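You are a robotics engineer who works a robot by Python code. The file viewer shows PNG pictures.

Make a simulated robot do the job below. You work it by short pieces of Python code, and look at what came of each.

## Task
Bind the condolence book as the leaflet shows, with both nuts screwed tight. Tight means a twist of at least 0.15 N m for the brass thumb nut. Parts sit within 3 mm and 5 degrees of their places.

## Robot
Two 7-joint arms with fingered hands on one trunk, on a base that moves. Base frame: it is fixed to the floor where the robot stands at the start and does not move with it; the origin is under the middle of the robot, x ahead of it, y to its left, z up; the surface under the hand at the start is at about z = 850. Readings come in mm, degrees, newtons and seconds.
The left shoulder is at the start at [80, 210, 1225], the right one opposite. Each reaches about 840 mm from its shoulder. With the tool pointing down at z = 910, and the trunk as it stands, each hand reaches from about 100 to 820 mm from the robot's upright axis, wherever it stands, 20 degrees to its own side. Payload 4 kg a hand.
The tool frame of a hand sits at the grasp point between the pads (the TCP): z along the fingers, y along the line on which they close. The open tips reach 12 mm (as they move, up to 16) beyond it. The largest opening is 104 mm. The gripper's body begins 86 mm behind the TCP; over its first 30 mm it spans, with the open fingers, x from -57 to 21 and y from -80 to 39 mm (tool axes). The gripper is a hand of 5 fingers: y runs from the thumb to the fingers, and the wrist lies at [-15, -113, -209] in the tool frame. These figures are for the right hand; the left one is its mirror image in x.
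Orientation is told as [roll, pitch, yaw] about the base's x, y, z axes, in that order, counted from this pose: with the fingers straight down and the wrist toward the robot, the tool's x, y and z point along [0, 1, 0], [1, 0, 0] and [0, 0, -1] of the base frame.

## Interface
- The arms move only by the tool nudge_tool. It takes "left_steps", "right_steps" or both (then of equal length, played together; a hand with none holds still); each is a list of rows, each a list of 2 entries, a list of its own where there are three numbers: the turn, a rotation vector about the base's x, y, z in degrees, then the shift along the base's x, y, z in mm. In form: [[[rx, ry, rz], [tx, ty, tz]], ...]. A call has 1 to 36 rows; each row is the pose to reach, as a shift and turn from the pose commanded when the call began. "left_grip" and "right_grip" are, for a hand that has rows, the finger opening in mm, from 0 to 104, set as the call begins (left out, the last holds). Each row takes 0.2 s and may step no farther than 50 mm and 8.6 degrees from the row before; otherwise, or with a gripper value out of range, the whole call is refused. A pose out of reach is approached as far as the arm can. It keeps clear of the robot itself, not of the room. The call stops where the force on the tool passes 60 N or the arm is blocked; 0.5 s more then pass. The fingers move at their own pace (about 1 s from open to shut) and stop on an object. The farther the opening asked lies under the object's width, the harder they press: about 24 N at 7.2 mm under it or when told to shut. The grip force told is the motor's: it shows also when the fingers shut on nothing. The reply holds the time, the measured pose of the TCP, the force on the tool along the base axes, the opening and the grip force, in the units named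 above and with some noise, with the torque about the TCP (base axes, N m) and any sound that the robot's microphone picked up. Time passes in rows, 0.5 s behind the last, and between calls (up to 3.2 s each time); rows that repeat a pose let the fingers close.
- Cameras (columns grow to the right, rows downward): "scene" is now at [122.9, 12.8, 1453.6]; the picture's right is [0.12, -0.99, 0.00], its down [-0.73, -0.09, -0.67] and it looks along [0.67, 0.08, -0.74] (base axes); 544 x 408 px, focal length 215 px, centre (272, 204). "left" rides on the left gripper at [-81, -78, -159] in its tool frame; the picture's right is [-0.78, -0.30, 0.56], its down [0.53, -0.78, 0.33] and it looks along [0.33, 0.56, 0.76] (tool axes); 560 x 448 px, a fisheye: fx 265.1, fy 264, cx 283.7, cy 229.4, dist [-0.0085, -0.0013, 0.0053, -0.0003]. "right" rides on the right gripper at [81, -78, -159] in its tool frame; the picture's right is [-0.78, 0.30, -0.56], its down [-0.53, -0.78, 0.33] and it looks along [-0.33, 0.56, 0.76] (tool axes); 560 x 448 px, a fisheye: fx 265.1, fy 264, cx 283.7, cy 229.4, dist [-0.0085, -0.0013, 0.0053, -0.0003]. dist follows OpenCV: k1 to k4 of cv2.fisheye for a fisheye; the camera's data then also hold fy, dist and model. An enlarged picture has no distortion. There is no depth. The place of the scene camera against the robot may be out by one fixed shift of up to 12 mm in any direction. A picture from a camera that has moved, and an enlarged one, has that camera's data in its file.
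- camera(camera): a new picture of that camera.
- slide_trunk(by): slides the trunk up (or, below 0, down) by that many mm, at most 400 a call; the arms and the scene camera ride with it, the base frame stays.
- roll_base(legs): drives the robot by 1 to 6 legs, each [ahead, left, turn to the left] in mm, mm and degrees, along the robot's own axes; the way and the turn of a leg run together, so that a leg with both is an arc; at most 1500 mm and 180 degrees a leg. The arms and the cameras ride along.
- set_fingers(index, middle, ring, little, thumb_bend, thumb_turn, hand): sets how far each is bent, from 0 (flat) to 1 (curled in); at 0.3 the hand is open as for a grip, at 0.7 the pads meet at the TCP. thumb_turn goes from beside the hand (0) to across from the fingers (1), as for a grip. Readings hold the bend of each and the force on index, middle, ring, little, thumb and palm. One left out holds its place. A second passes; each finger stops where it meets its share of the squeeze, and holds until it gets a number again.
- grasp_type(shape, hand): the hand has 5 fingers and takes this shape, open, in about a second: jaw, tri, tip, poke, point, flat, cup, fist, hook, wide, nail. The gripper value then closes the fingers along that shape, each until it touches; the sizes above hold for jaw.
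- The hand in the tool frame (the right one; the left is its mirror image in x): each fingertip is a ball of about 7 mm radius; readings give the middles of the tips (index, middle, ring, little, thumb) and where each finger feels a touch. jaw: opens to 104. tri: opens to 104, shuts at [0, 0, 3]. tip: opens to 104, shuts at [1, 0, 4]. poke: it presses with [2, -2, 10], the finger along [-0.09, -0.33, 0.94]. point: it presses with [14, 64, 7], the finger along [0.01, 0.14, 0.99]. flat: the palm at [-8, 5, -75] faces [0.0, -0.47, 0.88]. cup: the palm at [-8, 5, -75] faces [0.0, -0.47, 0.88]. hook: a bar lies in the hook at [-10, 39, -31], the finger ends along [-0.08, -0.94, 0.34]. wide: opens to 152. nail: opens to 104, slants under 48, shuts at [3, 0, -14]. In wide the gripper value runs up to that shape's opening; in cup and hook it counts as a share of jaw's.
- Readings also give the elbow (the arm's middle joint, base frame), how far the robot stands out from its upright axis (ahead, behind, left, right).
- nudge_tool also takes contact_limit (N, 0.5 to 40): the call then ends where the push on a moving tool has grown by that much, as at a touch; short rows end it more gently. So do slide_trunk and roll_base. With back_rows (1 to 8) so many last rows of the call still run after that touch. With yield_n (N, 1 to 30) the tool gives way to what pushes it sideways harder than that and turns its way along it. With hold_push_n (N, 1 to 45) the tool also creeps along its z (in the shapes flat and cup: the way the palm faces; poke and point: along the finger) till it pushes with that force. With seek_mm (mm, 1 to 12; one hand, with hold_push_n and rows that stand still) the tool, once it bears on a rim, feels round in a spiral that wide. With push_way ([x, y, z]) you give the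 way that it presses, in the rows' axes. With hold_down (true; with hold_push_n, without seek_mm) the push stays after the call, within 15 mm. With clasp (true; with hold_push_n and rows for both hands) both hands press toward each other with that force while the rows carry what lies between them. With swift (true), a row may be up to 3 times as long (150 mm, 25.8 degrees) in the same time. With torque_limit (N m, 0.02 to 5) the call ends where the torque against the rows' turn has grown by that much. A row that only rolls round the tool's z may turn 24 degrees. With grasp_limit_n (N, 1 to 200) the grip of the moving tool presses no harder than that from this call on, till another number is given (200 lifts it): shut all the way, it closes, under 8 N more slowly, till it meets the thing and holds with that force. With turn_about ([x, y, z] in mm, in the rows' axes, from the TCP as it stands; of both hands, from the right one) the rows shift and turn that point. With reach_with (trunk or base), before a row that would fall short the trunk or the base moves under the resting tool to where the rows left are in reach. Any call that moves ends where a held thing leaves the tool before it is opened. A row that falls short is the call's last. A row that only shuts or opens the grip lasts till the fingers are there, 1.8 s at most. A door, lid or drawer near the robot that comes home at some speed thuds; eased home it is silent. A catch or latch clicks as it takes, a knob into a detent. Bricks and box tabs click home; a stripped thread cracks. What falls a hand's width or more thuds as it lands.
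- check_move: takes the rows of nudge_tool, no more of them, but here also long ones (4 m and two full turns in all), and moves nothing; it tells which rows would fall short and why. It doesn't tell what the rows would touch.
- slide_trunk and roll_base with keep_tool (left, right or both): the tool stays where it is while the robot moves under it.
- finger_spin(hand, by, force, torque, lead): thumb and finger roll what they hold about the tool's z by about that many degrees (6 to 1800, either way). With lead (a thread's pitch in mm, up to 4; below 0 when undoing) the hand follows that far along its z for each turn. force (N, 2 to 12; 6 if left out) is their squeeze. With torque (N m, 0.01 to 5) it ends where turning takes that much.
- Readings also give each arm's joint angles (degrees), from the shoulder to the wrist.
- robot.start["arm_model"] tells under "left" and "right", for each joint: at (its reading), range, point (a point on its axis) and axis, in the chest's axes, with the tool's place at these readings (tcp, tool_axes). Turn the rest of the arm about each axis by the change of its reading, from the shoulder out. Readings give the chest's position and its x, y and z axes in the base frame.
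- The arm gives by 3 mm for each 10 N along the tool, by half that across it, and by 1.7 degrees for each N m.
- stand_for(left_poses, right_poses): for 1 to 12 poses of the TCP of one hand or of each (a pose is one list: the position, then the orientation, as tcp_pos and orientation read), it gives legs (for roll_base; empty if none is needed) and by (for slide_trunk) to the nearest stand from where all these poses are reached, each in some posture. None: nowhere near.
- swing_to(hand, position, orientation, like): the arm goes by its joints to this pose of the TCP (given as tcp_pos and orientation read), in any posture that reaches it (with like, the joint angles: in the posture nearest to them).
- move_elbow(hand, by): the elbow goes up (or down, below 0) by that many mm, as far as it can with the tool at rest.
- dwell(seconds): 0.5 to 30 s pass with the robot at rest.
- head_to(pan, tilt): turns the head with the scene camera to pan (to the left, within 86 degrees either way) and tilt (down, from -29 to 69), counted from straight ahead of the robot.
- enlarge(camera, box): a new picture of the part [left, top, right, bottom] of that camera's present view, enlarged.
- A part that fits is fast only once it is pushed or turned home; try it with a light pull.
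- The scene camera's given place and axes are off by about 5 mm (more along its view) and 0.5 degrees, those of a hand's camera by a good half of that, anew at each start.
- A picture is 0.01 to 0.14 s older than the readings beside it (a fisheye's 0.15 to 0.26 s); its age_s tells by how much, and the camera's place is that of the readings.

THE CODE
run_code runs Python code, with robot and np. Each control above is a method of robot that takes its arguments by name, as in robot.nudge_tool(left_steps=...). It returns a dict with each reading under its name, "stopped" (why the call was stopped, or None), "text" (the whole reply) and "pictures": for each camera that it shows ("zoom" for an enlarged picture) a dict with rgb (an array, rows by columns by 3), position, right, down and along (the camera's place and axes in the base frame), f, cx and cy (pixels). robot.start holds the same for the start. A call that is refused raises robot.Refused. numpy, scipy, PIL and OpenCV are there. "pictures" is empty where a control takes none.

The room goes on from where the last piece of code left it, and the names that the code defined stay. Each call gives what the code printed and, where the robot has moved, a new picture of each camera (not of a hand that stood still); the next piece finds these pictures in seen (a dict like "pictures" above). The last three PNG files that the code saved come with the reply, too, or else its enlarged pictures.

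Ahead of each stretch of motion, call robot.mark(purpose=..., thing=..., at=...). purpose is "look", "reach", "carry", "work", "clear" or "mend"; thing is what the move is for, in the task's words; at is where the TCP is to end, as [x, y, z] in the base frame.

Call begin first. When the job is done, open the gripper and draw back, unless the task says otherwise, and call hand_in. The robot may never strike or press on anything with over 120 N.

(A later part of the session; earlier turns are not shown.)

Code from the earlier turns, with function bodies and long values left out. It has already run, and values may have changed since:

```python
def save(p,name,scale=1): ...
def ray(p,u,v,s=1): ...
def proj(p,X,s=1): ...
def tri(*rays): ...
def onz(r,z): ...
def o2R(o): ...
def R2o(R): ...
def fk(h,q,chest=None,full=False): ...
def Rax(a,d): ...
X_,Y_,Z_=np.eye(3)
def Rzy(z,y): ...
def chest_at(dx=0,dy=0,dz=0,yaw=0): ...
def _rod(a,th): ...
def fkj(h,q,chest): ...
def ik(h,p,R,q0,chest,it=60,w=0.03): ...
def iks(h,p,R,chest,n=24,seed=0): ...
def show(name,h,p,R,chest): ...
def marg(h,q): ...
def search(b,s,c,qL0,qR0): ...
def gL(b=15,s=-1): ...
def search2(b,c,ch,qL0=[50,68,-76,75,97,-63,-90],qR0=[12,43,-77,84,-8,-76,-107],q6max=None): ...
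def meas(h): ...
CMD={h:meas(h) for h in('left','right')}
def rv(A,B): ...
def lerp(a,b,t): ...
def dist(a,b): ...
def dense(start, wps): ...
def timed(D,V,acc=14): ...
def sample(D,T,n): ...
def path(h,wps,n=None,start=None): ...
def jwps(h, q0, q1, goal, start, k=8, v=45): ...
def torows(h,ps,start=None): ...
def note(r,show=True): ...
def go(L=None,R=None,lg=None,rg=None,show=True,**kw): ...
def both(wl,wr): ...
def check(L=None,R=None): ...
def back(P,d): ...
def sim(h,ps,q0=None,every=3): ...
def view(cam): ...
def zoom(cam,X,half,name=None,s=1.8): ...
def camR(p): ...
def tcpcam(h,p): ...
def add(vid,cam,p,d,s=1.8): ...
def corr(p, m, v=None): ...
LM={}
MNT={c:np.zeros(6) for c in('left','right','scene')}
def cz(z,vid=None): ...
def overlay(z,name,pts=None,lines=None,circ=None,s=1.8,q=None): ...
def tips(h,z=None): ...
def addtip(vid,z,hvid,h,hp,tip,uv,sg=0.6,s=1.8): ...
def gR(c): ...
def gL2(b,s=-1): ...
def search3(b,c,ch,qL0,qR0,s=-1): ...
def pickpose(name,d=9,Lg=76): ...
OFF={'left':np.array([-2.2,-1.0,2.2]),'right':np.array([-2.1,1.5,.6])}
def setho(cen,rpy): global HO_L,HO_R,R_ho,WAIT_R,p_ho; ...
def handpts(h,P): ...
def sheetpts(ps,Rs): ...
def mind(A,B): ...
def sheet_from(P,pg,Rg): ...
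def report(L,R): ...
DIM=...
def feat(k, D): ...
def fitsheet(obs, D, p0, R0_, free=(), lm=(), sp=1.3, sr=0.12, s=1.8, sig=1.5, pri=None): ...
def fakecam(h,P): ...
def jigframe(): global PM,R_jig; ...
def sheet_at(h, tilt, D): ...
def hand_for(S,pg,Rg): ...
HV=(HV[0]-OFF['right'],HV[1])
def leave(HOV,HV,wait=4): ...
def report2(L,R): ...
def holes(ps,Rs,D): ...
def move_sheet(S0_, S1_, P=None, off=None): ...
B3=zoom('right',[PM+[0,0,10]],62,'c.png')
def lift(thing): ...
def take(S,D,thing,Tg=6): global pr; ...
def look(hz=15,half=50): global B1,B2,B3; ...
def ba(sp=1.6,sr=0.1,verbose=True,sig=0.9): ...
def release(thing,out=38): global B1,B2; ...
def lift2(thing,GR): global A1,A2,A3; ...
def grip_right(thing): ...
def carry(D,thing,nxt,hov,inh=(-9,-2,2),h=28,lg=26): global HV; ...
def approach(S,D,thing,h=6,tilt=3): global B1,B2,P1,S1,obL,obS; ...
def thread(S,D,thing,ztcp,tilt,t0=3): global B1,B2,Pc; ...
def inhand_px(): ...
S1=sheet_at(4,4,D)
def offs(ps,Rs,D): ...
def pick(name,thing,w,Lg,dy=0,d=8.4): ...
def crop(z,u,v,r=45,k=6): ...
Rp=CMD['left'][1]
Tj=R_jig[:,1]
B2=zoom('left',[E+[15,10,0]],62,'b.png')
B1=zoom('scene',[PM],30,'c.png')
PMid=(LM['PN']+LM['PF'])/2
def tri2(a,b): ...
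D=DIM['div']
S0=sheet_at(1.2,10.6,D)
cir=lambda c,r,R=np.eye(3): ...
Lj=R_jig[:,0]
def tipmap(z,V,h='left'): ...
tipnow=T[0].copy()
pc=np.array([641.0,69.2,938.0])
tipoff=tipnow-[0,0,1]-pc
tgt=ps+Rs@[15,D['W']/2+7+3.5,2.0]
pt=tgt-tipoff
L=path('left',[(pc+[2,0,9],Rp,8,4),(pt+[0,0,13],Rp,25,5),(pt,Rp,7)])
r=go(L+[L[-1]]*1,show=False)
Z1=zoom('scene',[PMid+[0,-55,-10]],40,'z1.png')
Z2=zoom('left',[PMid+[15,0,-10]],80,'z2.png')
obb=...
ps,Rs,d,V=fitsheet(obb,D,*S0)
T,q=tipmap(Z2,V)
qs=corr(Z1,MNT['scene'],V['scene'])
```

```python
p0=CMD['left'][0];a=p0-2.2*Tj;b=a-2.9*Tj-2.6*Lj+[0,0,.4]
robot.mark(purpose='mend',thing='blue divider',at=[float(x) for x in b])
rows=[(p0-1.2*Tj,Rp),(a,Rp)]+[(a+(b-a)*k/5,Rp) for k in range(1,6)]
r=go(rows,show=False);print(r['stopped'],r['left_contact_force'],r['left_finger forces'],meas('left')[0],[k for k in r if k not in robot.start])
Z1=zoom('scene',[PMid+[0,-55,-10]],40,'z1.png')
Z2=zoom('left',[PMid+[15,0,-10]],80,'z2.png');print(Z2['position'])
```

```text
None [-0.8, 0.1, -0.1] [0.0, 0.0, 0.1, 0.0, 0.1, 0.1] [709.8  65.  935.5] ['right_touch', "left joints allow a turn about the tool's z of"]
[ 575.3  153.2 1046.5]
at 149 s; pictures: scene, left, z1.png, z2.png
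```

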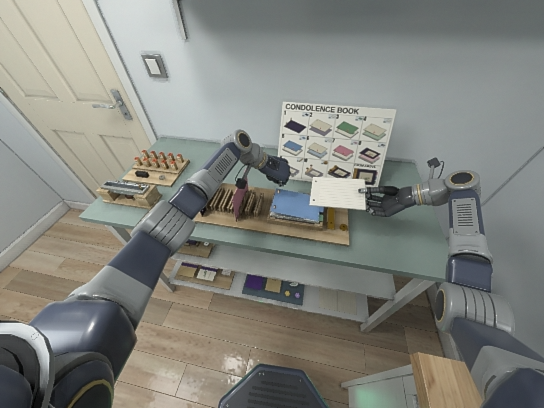

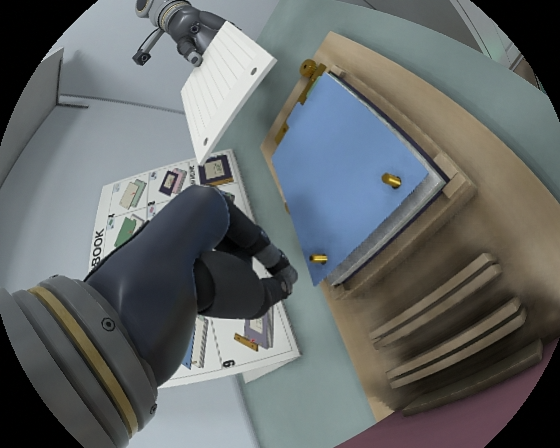

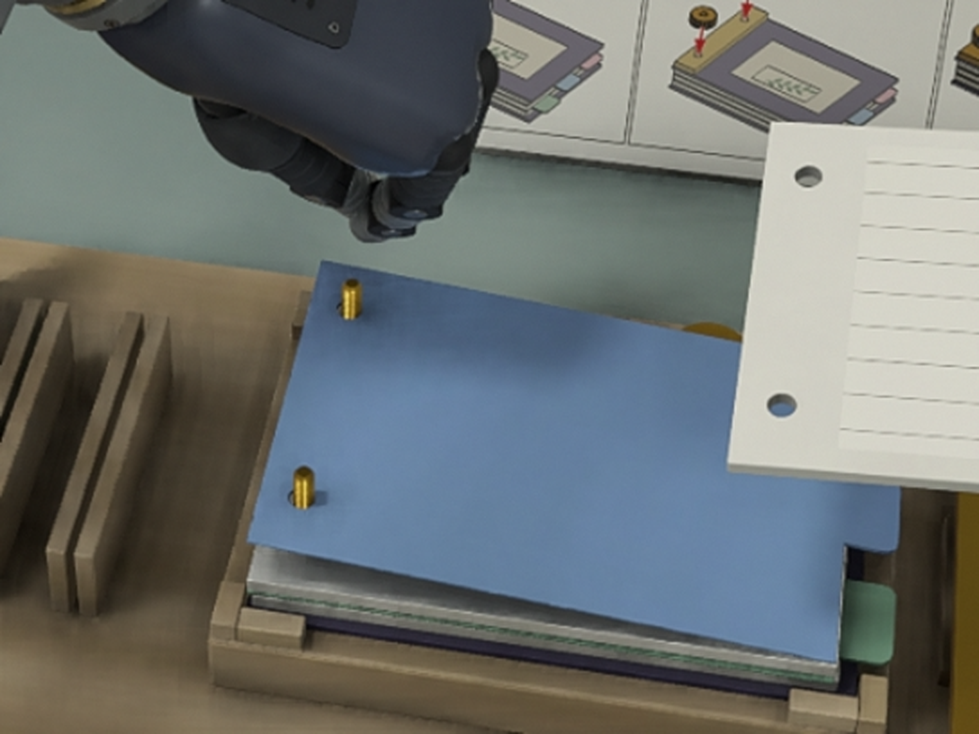

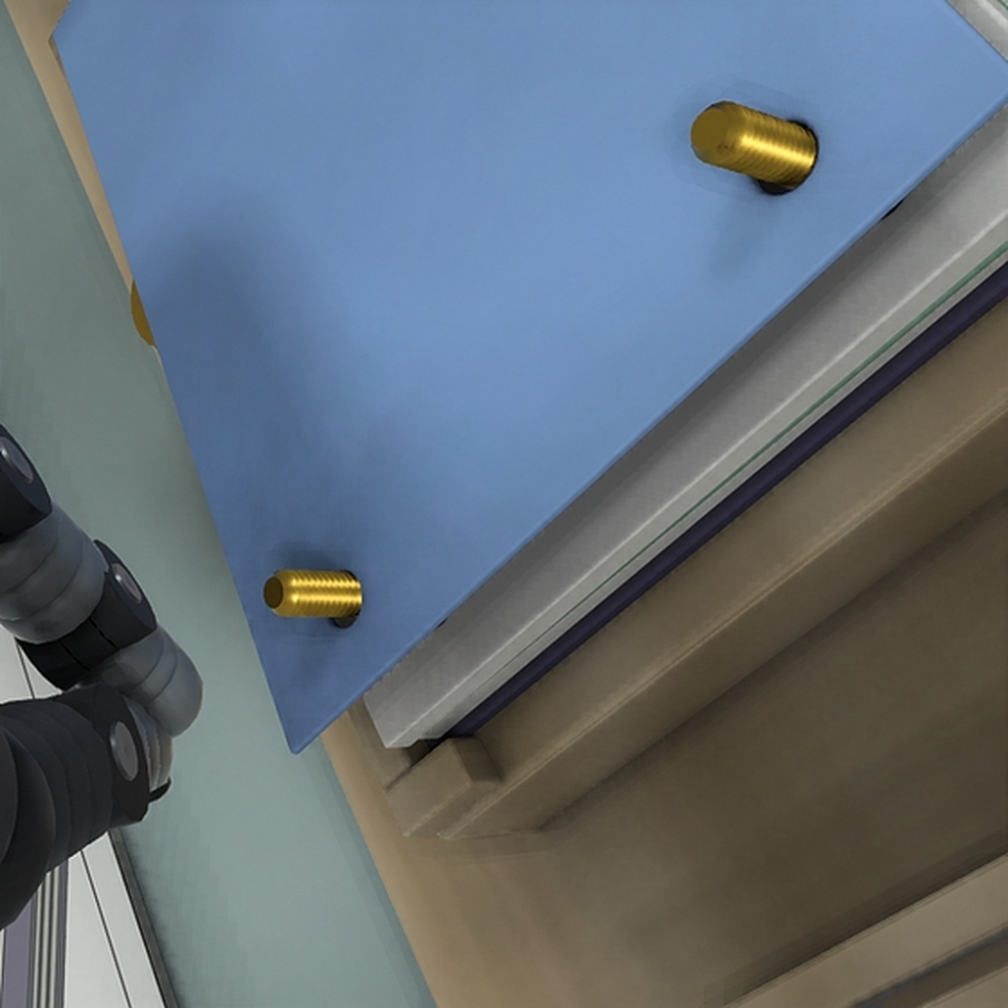

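```python
Z1=zoom('scene',[PMid+[0,-55,-10]],40,'z1.png')
Z2=zoom('left',[PMid+[10,0,-10]],85,'z2.png');print(Z2['position'])
```

```text
[ 575.3  153.2 1046.5]
at 149 s; pictures: z1.png, z2.png
```

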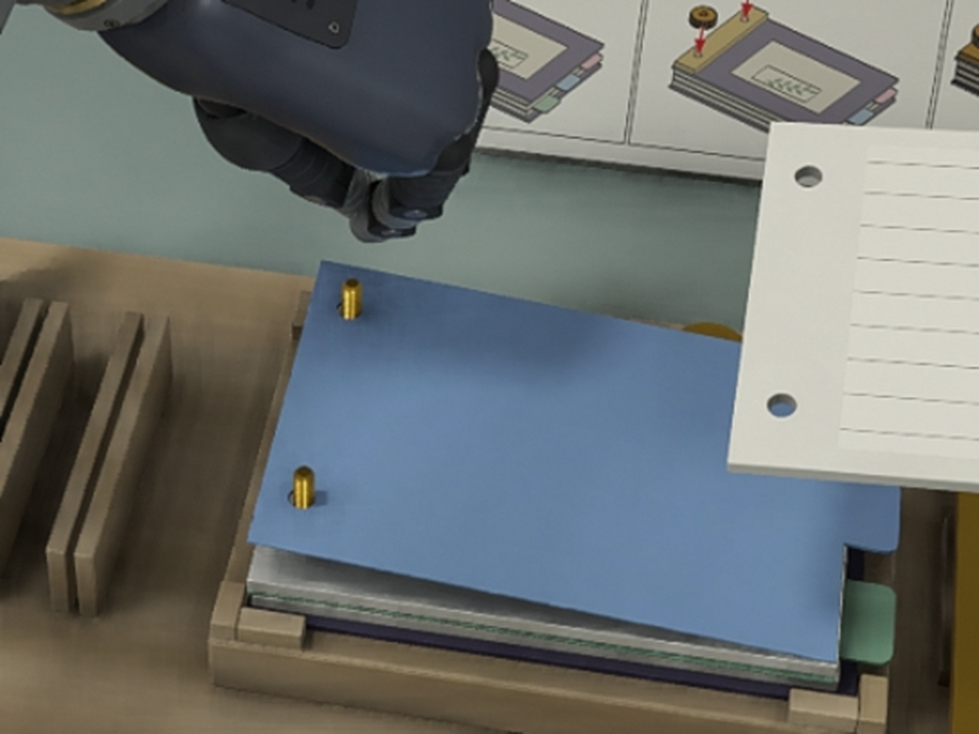

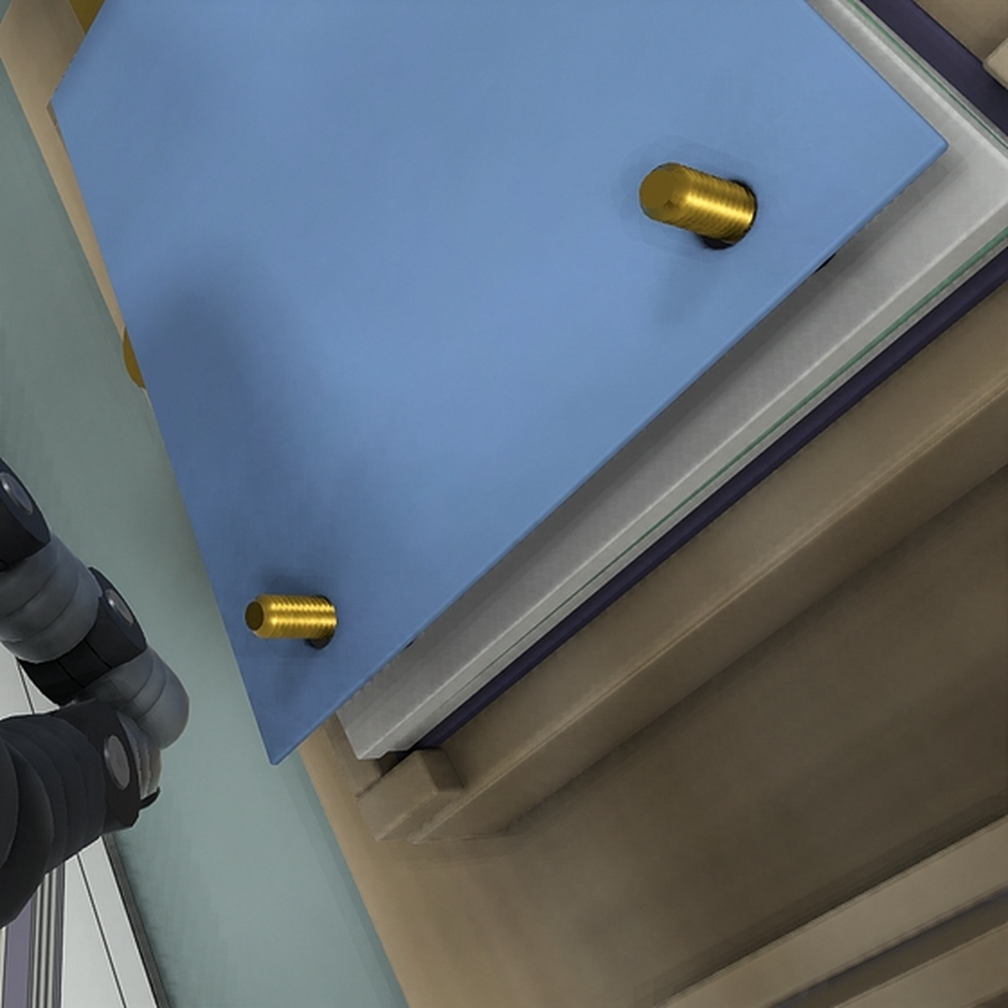

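```python
tipoff=np.array([-1.3,-3.9,-3.55]);p0=CMD['left'][0]
pb=PMid+3*Lj;pb[2]=925;pb=pb-tipoff;pe=pb+[0,0,-15.7]+.8*Lj
robot.mark(purpose='mend',thing='blue divider',at=[float(x) for x in pe])
L=path('left',[(p0+[0,0,17],Rp,12,5),(pb+[4,0,19],Rp,25,8),(pb,Rp,10)])
r=go(L,show=False);print(len(L),r['stopped'],r['left_contact_force'],meas('left')[0])
r=go([(pb+(pe-pb)*k/5,Rp) for k in range(1,6)],contact_limit=6,show=False);print(r['stopped'],r['left_contact_force'],r['left_finger forces'],meas('left')[0],pe)
Z1=zoom('scene',[PMid+[0,-55,-10]],40,'z1.png')
Z2=zoom('left',[PMid+[0,0,-15]],70,'z2.png');print(Z2['position'])
```

```text
6 None [-0.7, 0.0, 0.4] [647.3  69.  931. ]
None [-0.8, 0.4, -0.3] [0.0, 0.1, 0.0, 0.1, 0.0, 0.0] [646.8  68.2 914.8] [648.08  67.04 912.85]
[ 512.   157.1 1024.5]
at 152 s; pictures: scene, left, z1.png, z2.png
```

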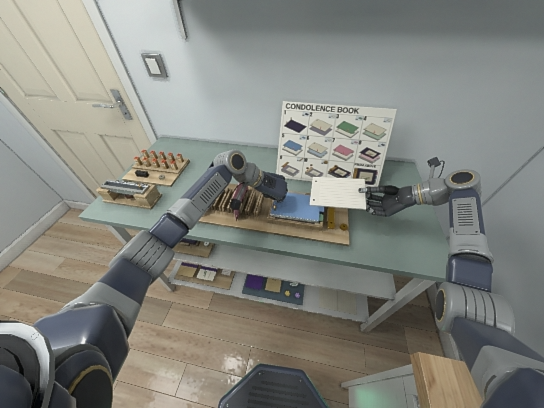

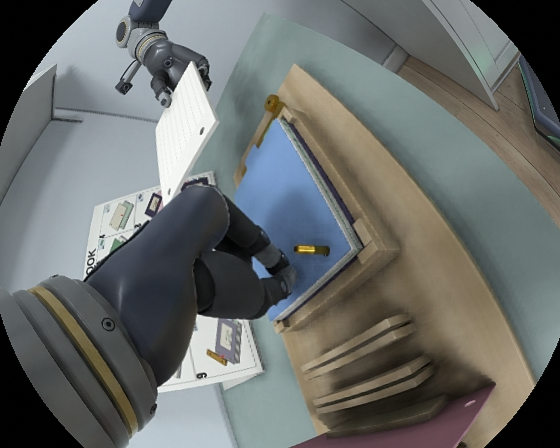

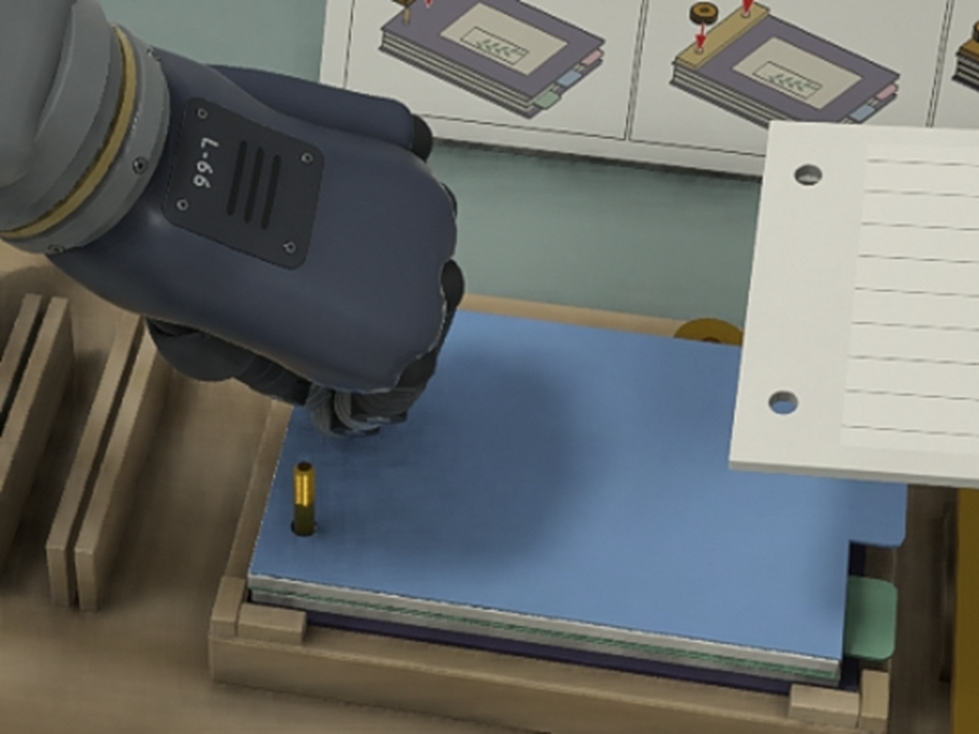

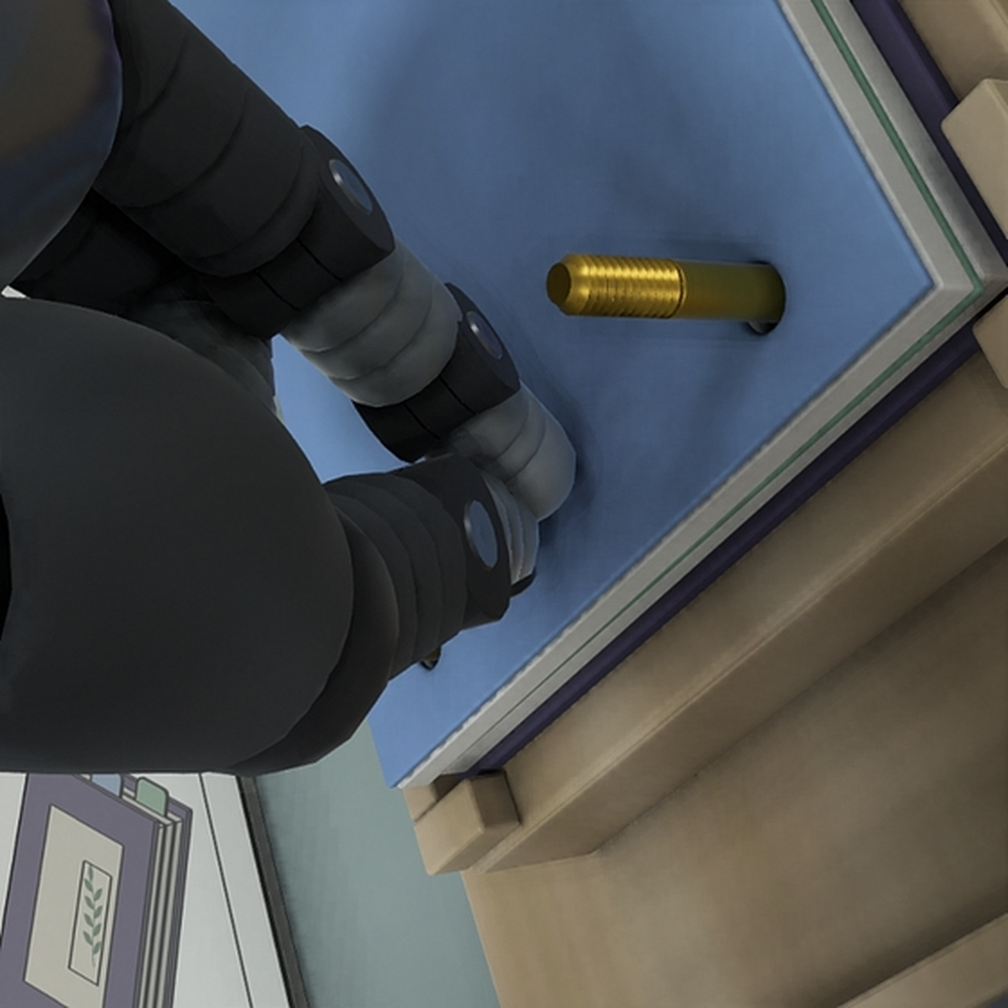

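```python
print(HV, OFF)
Gn=pickpose('pink',d=8.4,Lg=80);HOV=(Gn[0]+[0,-3,64]-OFF['left'],Gn[1]);p0=CMD['left'][0]
L=path('left',[(p0+[0,3,70],Rp,22,25),(p0+[2,55,118],lerp((p0,Rp),HOV,.5)[1],35,30),(*HOV,30)])
R=path('right',[(HV[0]+[-4,-25,22],HV[1],30,20),(*HV,14)])
R=[CMD['right']]*4+R;print(len(L),len(R));n=max(len(L),len(R))
L=L+[L[-1]]*(n-len(L));R=R+[R[-1]]*(n-len(R))
for a,b in zip(L,R):print(a[0].round(),b[0].round())
check(L,R)
```

```text
(array([648.83, -76.58, 956.12]), array([[ 0.97,  0.19,  0.12],
       [-0.12,  0.02,  0.99],
       [ 0.19, -0.98,  0.04]])) {'left': array([-1.2, -1.5,  2.2]), 'right': array([-4. ,  1. ,  1.5])}
9 11
[648.  68. 924.] [ 637. -197.  991.]
[648.  68. 945.] [ 637. -197.  991.]
[648.  70. 967.] [ 637. -197.  991.]
[649.  81. 992.] [ 637. -197.  991.]
[ 649.  106. 1015.] [ 638. -187.  990.]
[ 651.  135. 1029.] [ 640. -165.  987.]
[ 653.  164. 1031.] [ 642. -137.  983.]
[ 654.  187. 1031.] [ 644. -110.  978.]
[ 655.  196. 1032.] [646. -93. 970.]
[ 655.  196. 1032.] [648. -83. 961.]
[ 655.  196. 1032.] [649. -77. 956.]
every row is in reach
left fingertips at the last pose, as now bent (base frame): [[654.0, 193.0, 1029.0], [637.0, 199.0, 1089.0], [649.0, 200.0, 1104.0], [658.0, 202.0, 1113.0], [659.0, 197.0, 1033.0]]
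right fingertips at the last pose, as now bent (base frame): [[654.0, -74.0, 953.0], [639.0, -72.0, 949.0], [622.0, -75.0, 948.0], [606.0, -84.0, 945.0], [647.0, -74.0, 966.0]]
at 152 s; pictures: scene
```

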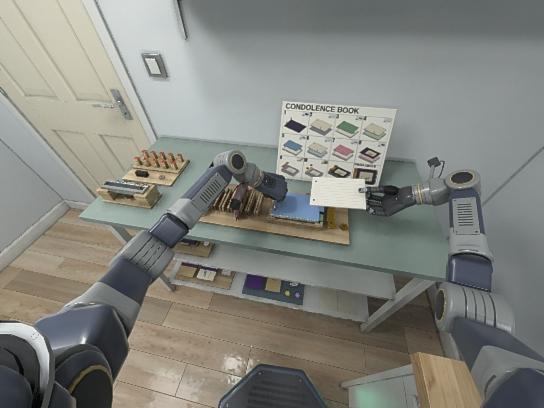

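```python
robot.mark(purpose='carry',thing='page block',at=[float(x) for x in HV[0]])
r=go(L+[L[-1]]*2,R+[R[-1]]*2,lg=26);print(r['right_fingertips'])
look(15,50)
```

```text
left [ 653.2  195.8 1032.5] err [-1.57  0.2   0.92] [-0.18  0.21 -0.2 ] F [-0.1, 0.5, 0.0] M [0.0, 0.0, -0.01] w 25.6 0.1 ff [0.0, 0.0, 0.0, 0.0, 0.0, 0.0] q [ 31.  71. -46.  54.  82. -84. -91.]
right [647.2 -77.3 956.8] err [-1.63 -0.72  0.68] [-0.23  0.13 -0.09] F [0.7, -0.3, -1.5] M [-0.03, 0.0, -0.01] w 0.2 24.1 ff [15.0, 2.6, 2.4, 0.0, 19.4, 0.1] q [ 16.  50. -19.  47.  69. -83.  88.]
t 155.5 [4.3, -0.4, 1225.1] {'left_mean force': [-0.06, 0.02, 0.03], 'right_mean force': [-0.16, 0.07, 0.01], 'right_touch': [[6.7, 1.3, 4.4], [-9.7, 1.2, 3.6], [-26.5, -0.9, -0.4], None, [1.5, -5.2, 2.4]], "left joints allow a turn about the tool's z of": [90.0, -270.0], "right joints allow a turn about the tool's z of": [30.0, -120.0]}
[[6.0, 4.9, 3.5], [-9.8, 6.2, 3.2], [-26.8, 4.1, -1.7], [-41.6, 3.2, -13.2], [0.4, -9.6, 2.2]]
at 155 s; pictures: scene, right, left, a.png, b.png, c.png
```

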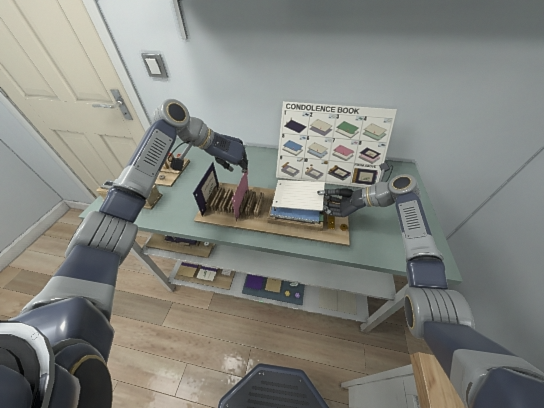

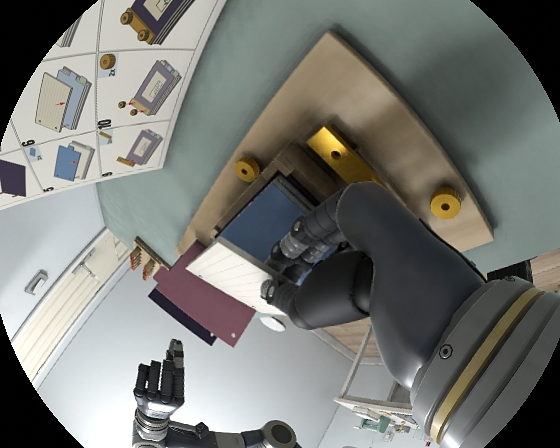

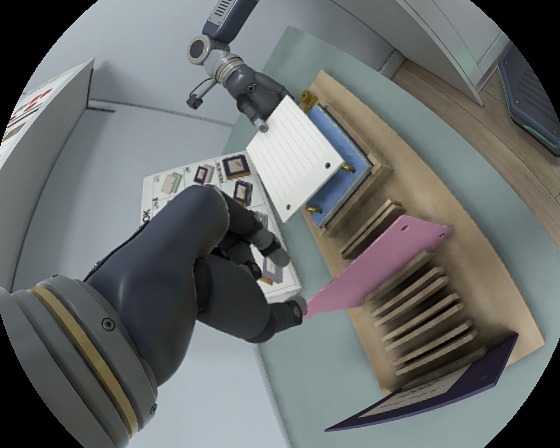

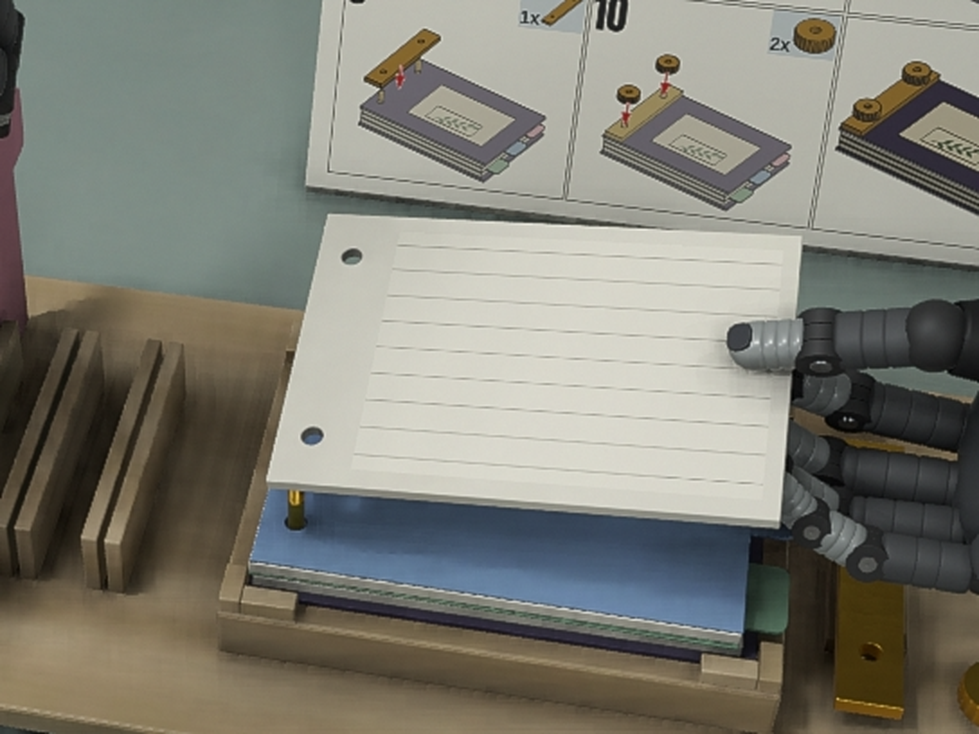

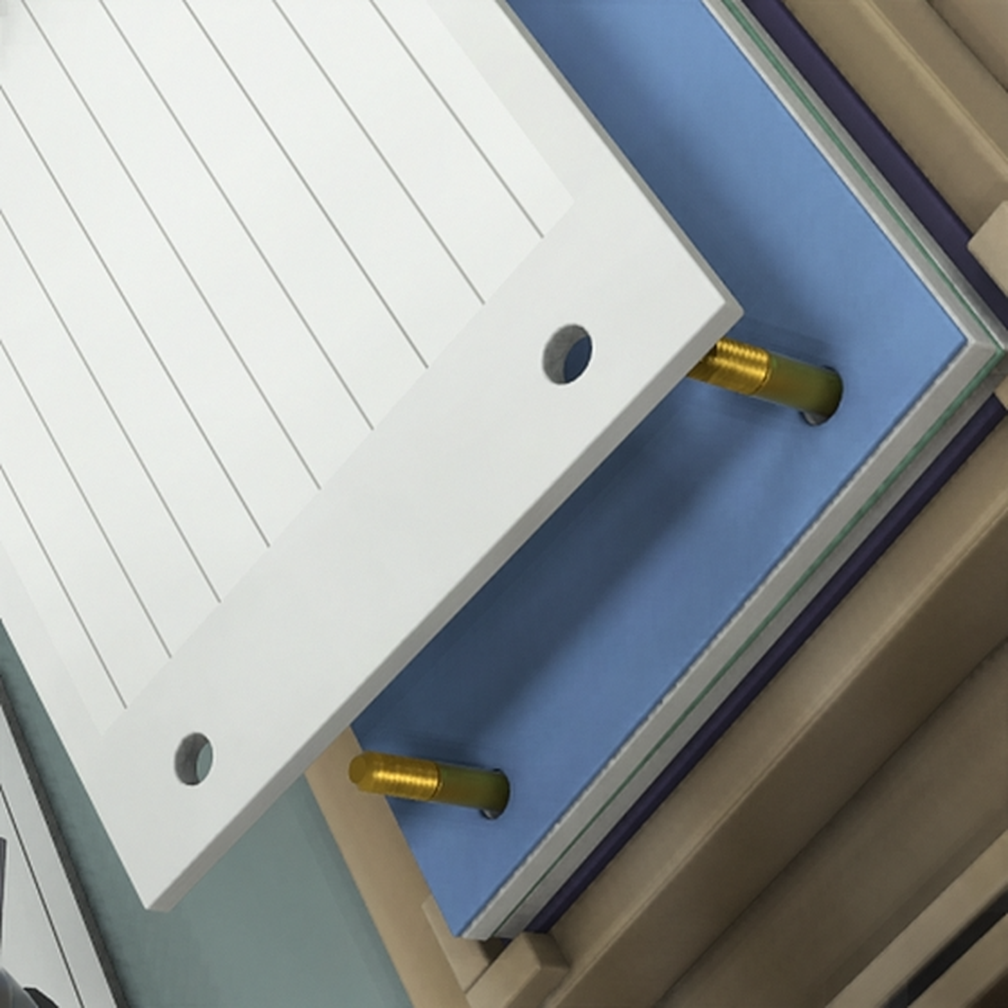

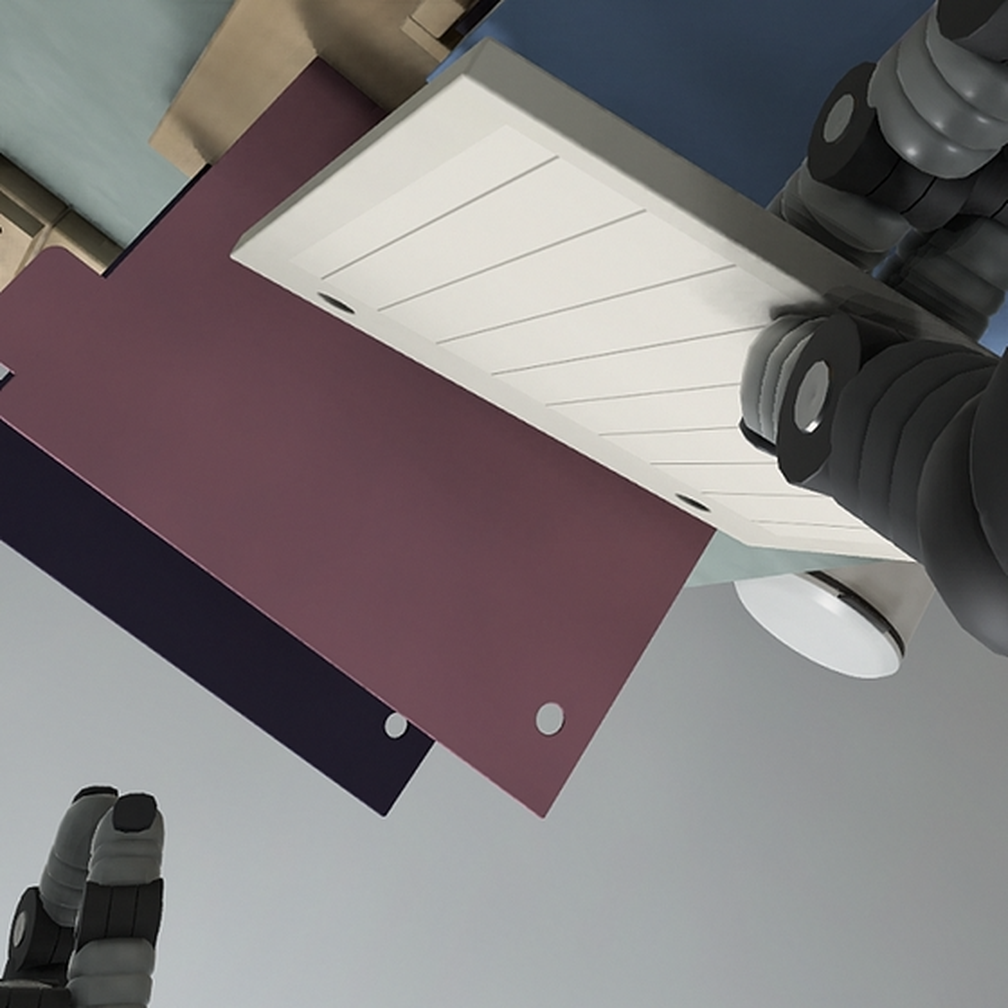

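```python
LM['gN']=LM['PN']-[0,0,26.25];LM['gF']=LM['PF']-[0,0,26.25]
D=DIM['page']
ob=[(B1,{'stu':(327,214),'ftu':(801,237),'fbu':(780,521),'sbu':(269,483),'htu':(351,256),'hbu':(312,436),'gN':(296,524)}),
    (B2,{'hbu':(567,354),'htu':(194,759),'sbu':(726,303),'sbd':(743,315),'stu':(144,908),'std':(165,911),'PF':(360,773),'gF':(495,790),'gN':(822,392)}),
    (B3,{'stu':(230,254),'ftu':(466,73),'ftd':(484,38),'htu':(336,303),'hbu':(693,502),'sbu':(748,546)})]
S0=sheet_at(28,3,D)
PN0,PF0=LM['PN'].copy(),LM['PF'].copy()
def setposts(yaw,sh=(0,0,0)):
    c=(PN0+PF0)/2;Rz=Rax(Z_,yaw)
    LM['PN']=c+Rz@(PN0-c)+sh;LM['PF']=c+Rz@(PF0-c)+sh
    for a,hh in(('f',27.85),('g',26.25)):
        LM[a+'N']=LM['PN']-[0,0,hh];LM[a+'F']=LM['PF']-[0,0,hh]
    jigframe()
for yw in(-1,-.5,0,.5):
    setposts(yw);print('yaw',yw)
    ps,Rs,d,V=fitsheet(ob,D,*S0);holes(ps,Rs,D)
    fitsheet(obb,DIM['div'],*sheet_at(1,10,DIM['div']))
setposts(0)
```

```text
yaw -1
rms 2.04 [('left', 'std', [3.0, 0.8]), ('left', 'PF', [-5.1, -5.5]), ('left', 'gN', [3.1, 5.6]), ('right', 'stu', [-0.1, 3.5]), ('right', 'ftu', [-2.8, 2.2]), ('right', 'ftd', [3.4, -2.2])] {}
   left [ 0.04 -1.31 -0.72  0.01 -0.02 -0.15]
   right [-1.21  1.52  1.74  0.08 -0.14  0.04]
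   scene [-0.08  0.21  0.41  0.05 -0.   -0.08]
PN hole - post (L,T,up) [4.76 7.33 8.67]
PF hole - post (L,T,up) [ 3.59  6.3  20.93]
sheet turn about L,T,N [ 9.48 -6.46  0.37]
rms 1.16 [('scene', 'fN', [-3.2, 0.8]), ('left', 'fF', [-1.0, -3.2])] {}
   left [-1.41 -0.39 -0.11 -0.03 -0.04 -0.11]
   scene [-0.19 -0.06  0.52  0.02  0.   -0.06]
yaw -0.5
rms 1.79 [('left', 'std', [3.0, 0.7]), ('left', 'PF', [-4.7, -4.8]), ('left', 'gN', [2.1, 2.8]), ('right', 'stu', [-0.0, 3.5]), ('right', 'ftu', [-2.9, 2.1]), ('right', 'ftd', [3.3, -2.3])] {}
   left [ 0.16 -1.47 -0.84  0.02 -0.   -0.12]
   right [-0.95  1.42  1.56  0.08 -0.14  0.05]
   scene [ 0.05  0.16  0.29  0.04 -0.   -0.07]
PN hole - post (L,T,up) [4.59 7.5  8.45]
PF hole - post (L,T,up) [ 4.04  6.47 20.7 ]
sheet turn about L,T,N [ 9.44 -6.51 -0.12]
rms 0.84 [('scene', 'fN', [-2.6, 0.9])] {}
   left [-1.44 -0.61 -0.06 -0.03  0.   -0.02]
   scene [-0.14 -0.16  0.49  0.01  0.   -0.05]
yaw 0
rms 1.63 [('left', 'std', [3.0, 0.4]), ('left', 'PF', [-4.0, -3.5]), ('right', 'stu', [0.1, 3.4]), ('right', 'ftu', [-3.0, 2.0]), ('right', 'ftd', [3.1, -2.4])] {}
   left [ 0.16 -1.62 -0.81  0.02  0.03 -0.07]
   right [-0.73  1.32  1.48  0.07 -0.13  0.07]
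   scene [ 0.15  0.1   0.22  0.02 -0.   -0.06]
PN hole - post (L,T,up) [4.42 7.57 8.36]
PF hole - post (L,T,up) [ 4.48  6.55 20.57]
sheet turn about L,T,N [ 9.39 -6.55 -0.59]
rms 0.89 [] {}
   left [-1.48 -0.74  0.1  -0.02  0.05  0.08]
   scene [-0.09 -0.26  0.48 -0.01  0.   -0.03]
yaw 0.5
rms 1.58 [('left', 'std', [2.9, 0.2]), ('left', 'PF', [-3.2, -1.9]), ('left', 'gF', [1.7, 3.1]), ('right', 'stu', [0.2, 3.4]), ('right', 'ftu', [-3.2, 2.0]), ('right', 'ftd', [3.0, -2.4])] {}
   left [ 0.16 -1.76 -0.74  0.02  0.07 -0.02]
   right [-0.54  1.21  1.43  0.07 -0.11  0.09]
   scene [ 0.24  0.04  0.16  0.01 -0.   -0.05]
PN hole - post (L,T,up) [4.26 7.6  8.33]
PF hole - post (L,T,up) [ 4.94  6.58 20.5 ]
sheet turn about L,T,N [ 9.34 -6.6  -1.06]
rms 1.28 [('left', 'fN', [-2.6, -2.4]), ('left', 'fF', [2.3, 3.1])] {}
   left [-1.51 -0.92  0.18 -0.02  0.09  0.17]
   scene [-0.04 -0.37  0.44 -0.02  0.   -0.02]
at 155 s; pictures: none, as the robot has not moved
```

```python
ps,Rs,d,V=fitsheet(ob,D,*S0)
S=(ps,Rs);P1=move_sheet(S,sheet_at(6.5,8,D));print(P1, 'in-hand',Rs.T@(CMD['right'][0]+OFF['right']-ps))
```

```text
rms 1.63 [('left', 'std', [3.0, 0.4]), ('left', 'PF', [-4.0, -3.5]), ('right', 'stu', [0.1, 3.4]), ('right', 'ftu', [-3.0, 2.0]), ('right', 'ftd', [3.1, -2.4])] {}
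   left [ 0.16 -1.62 -0.81  0.02  0.03 -0.07]
   right [-0.73  1.32  1.48  0.07 -0.13  0.07]
   scene [ 0.15  0.1   0.22  0.02 -0.   -0.06]
(array([644.69, -71.41, 951.23]), array([[ 0.99,  0.03,  0.12],
       [-0.12,  0.  ,  0.99],
       [ 0.03, -1.  ,  0.01]])) in-hand [150.42   3.5   -1.24]
at 155 s; pictures: none, as the robot has not moved
```

```python
approach(S,D,'page block',h=6.5,tilt=8)
B3=zoom('right',[[640,-100,905]],90,'c.png')
```

```text
[644.69 -71.41 951.23]
None [0.0, -0.1, -0.8] [15.4, 3.2, 2.5, 0.1, 20.3, 0.1] [-0.89 -0.29  1.27]
at 157 s; pictures: scene, right, a.png, b.png, c.png
```

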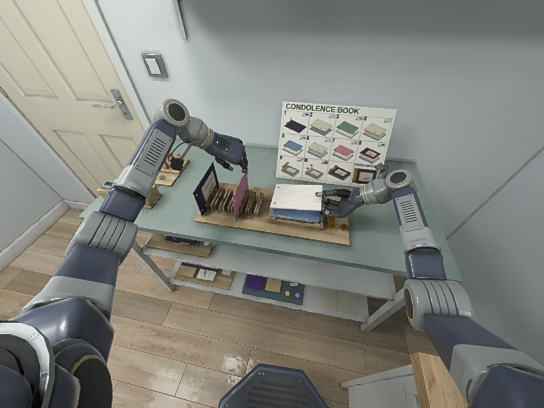

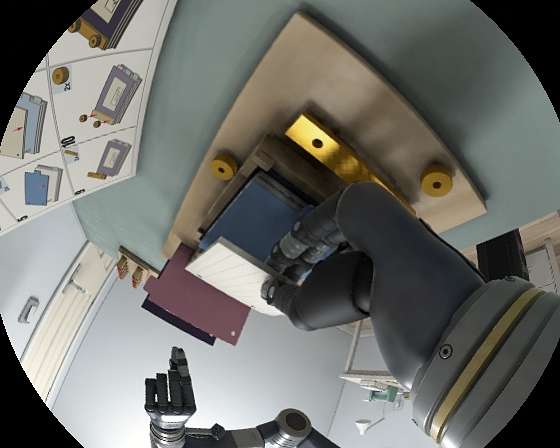

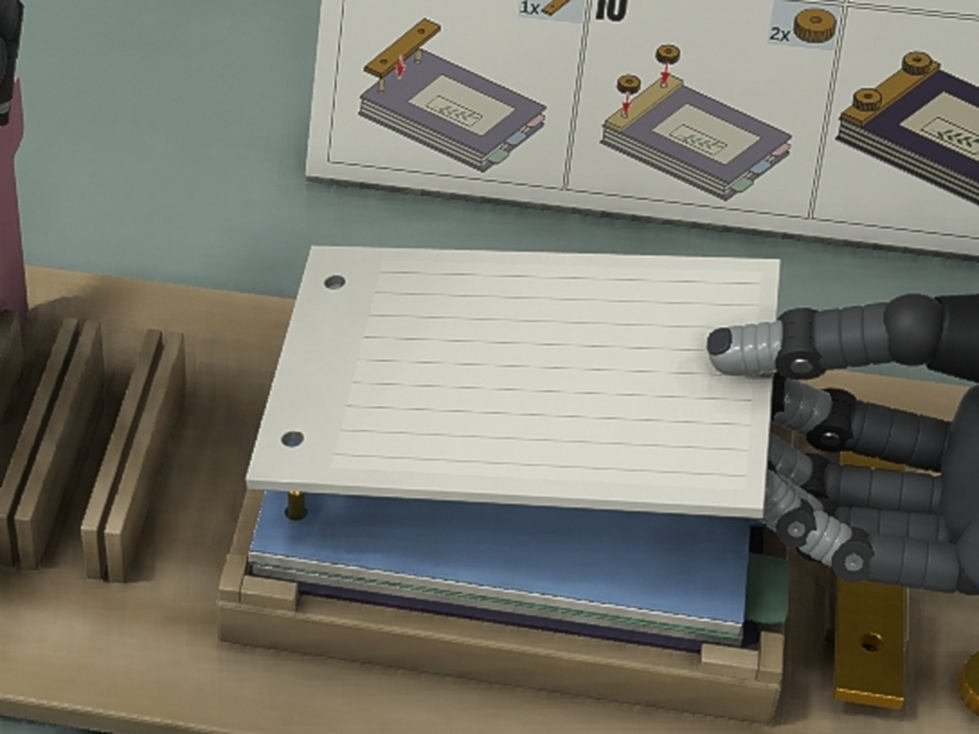

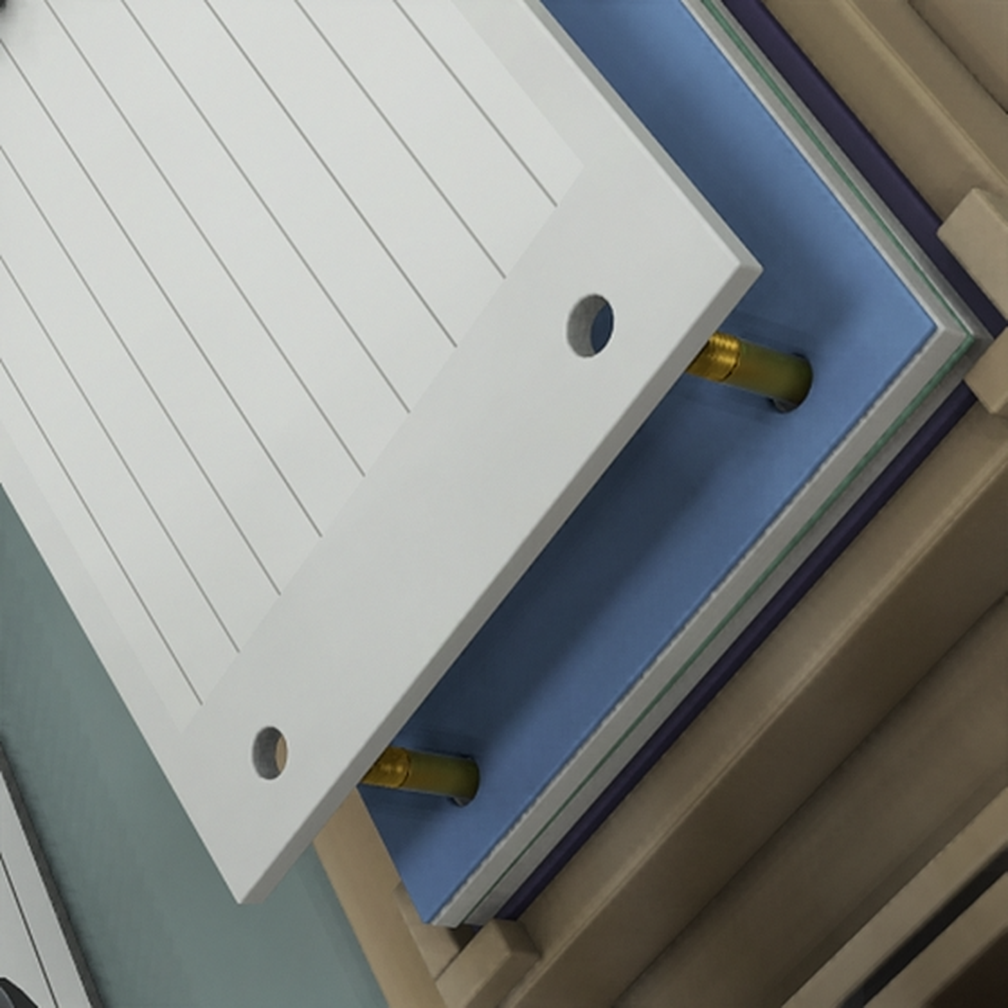

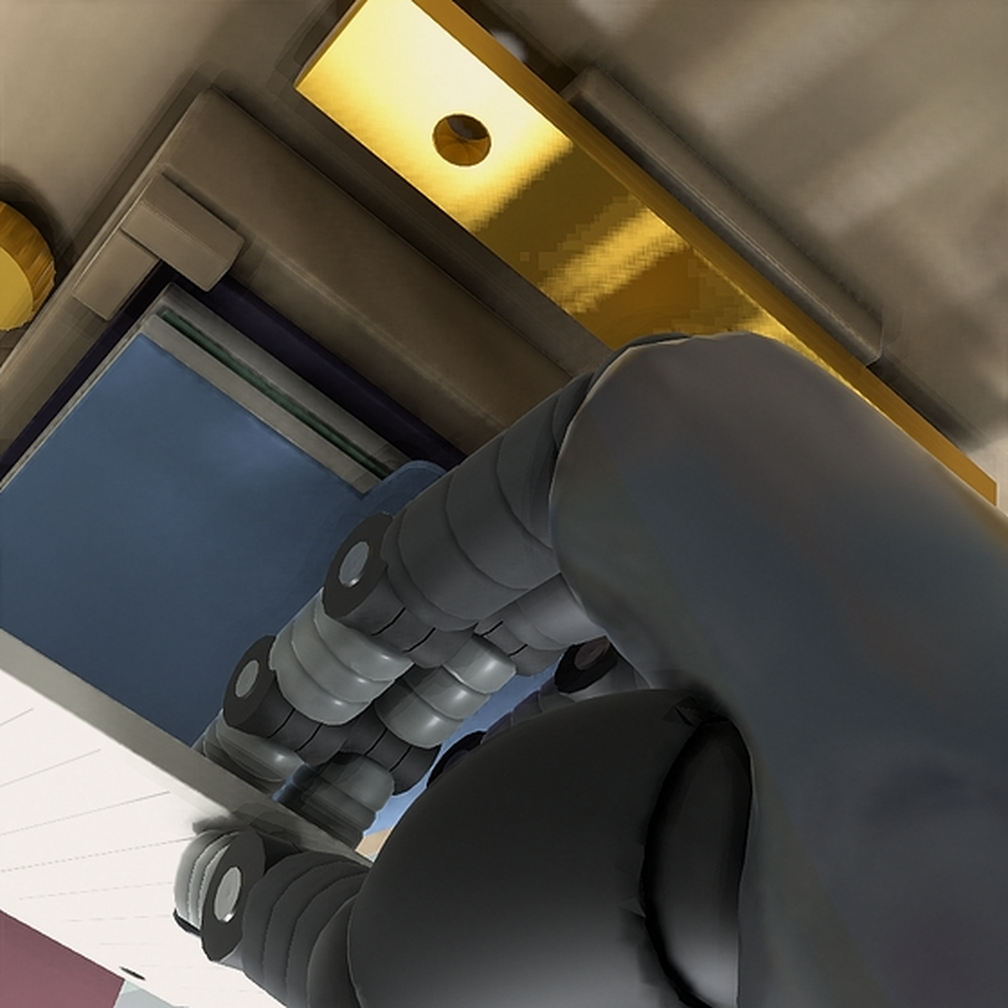

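```python
ob2=[(B1,{'stu':(311,246),'ftu':(779,259),'fbu':(764,509),'sbu':(247,480),'htu':(334,282),'hbu':(292,439),'gN':(295,513)}),
    (B2,{'hbu':(590,326),'htu':(269,753),'sbu':(742,262),'sbd':(763,270),'stu':(240,902),'std':(260,903),'gF':(465,777),'gN':(791,380)})]
ps,Rs,d,V=fitsheet(ob2,D,*S1);holes(ps,Rs,D)
q=corr(B2,MNT['left'],V['left'])
overlay(B2,'o.png',lines=[cir(LM['PN'],2.2),cir(LM['PF'],2.2),cir(LM['gN'],3.1),cir(LM['gF'],3.1),cir(LM['PN']-[0,0,14.5],3.1),cir(LM['PF']-[0,0,14.5],3.1),cir(ps+Rs@feat('hbu',D),3.8,Rs),cir(ps+Rs@feat('htu',D),3.8,Rs)],q=q)
```

```text
rms 0.91 [] {}
   left [-0.28 -0.56 -0.41  0.    0.04 -0.04]
   scene [-0.03 -0.23 -0.16 -0.03 -0.    0.01]
PN hole - post (L,T,up) [-0.46  0.52  7.21]
PF hole - post (L,T,up) [-0.41  0.51  7.81]
sheet turn about L,T,N [ 0.49 -7.45 -0.07]
at 157 s; pictures: o.png
```

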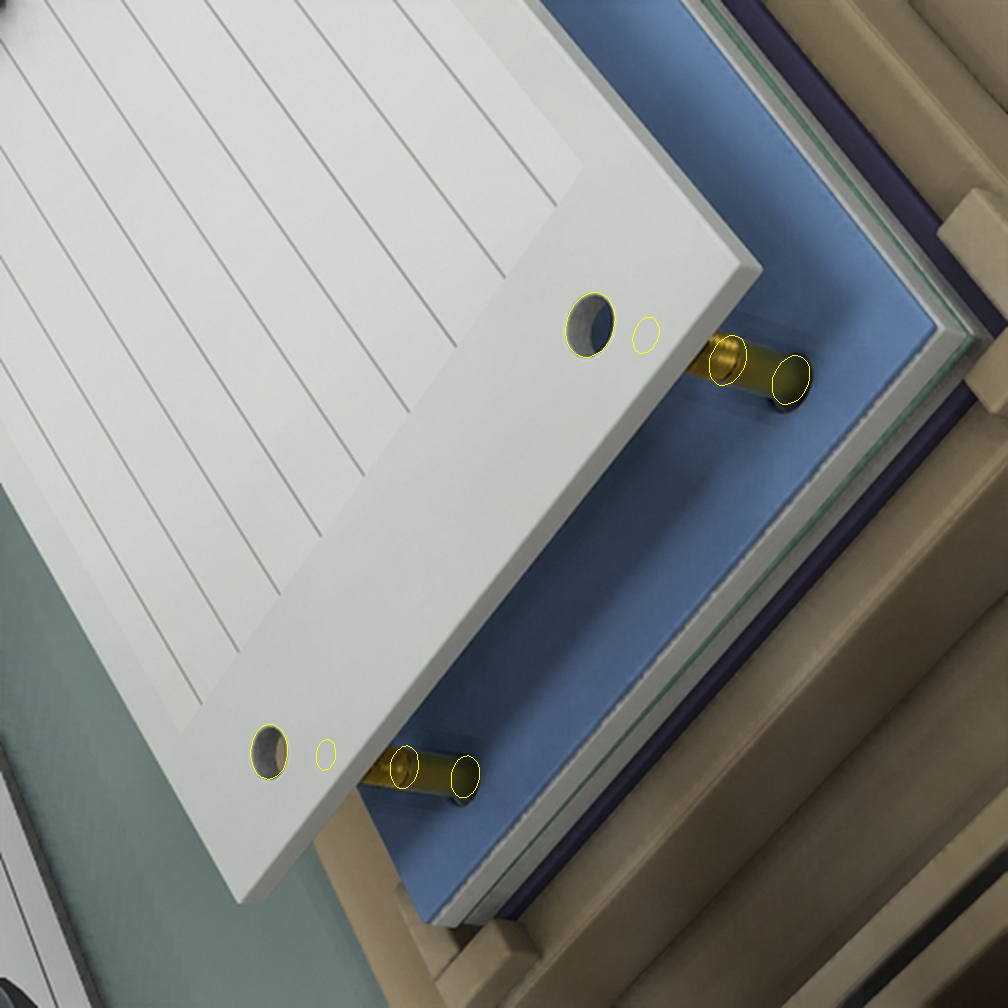

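```python
thread((ps,Rs),D,'page block',950,12,t0=8)
```

```text
h -7.8 [644.39 -71.65 949.31] [644.42 -71.24 944.89] [644.5  -70.04 946.78]
None [0.3, 1.3, -0.5] [-0.02, 0.04, 0.02] [15.5, 3.1, 2.5, 0.0, 20.4, 0.0]
at 159 s; pictures: scene, right, a.png, b.png
```

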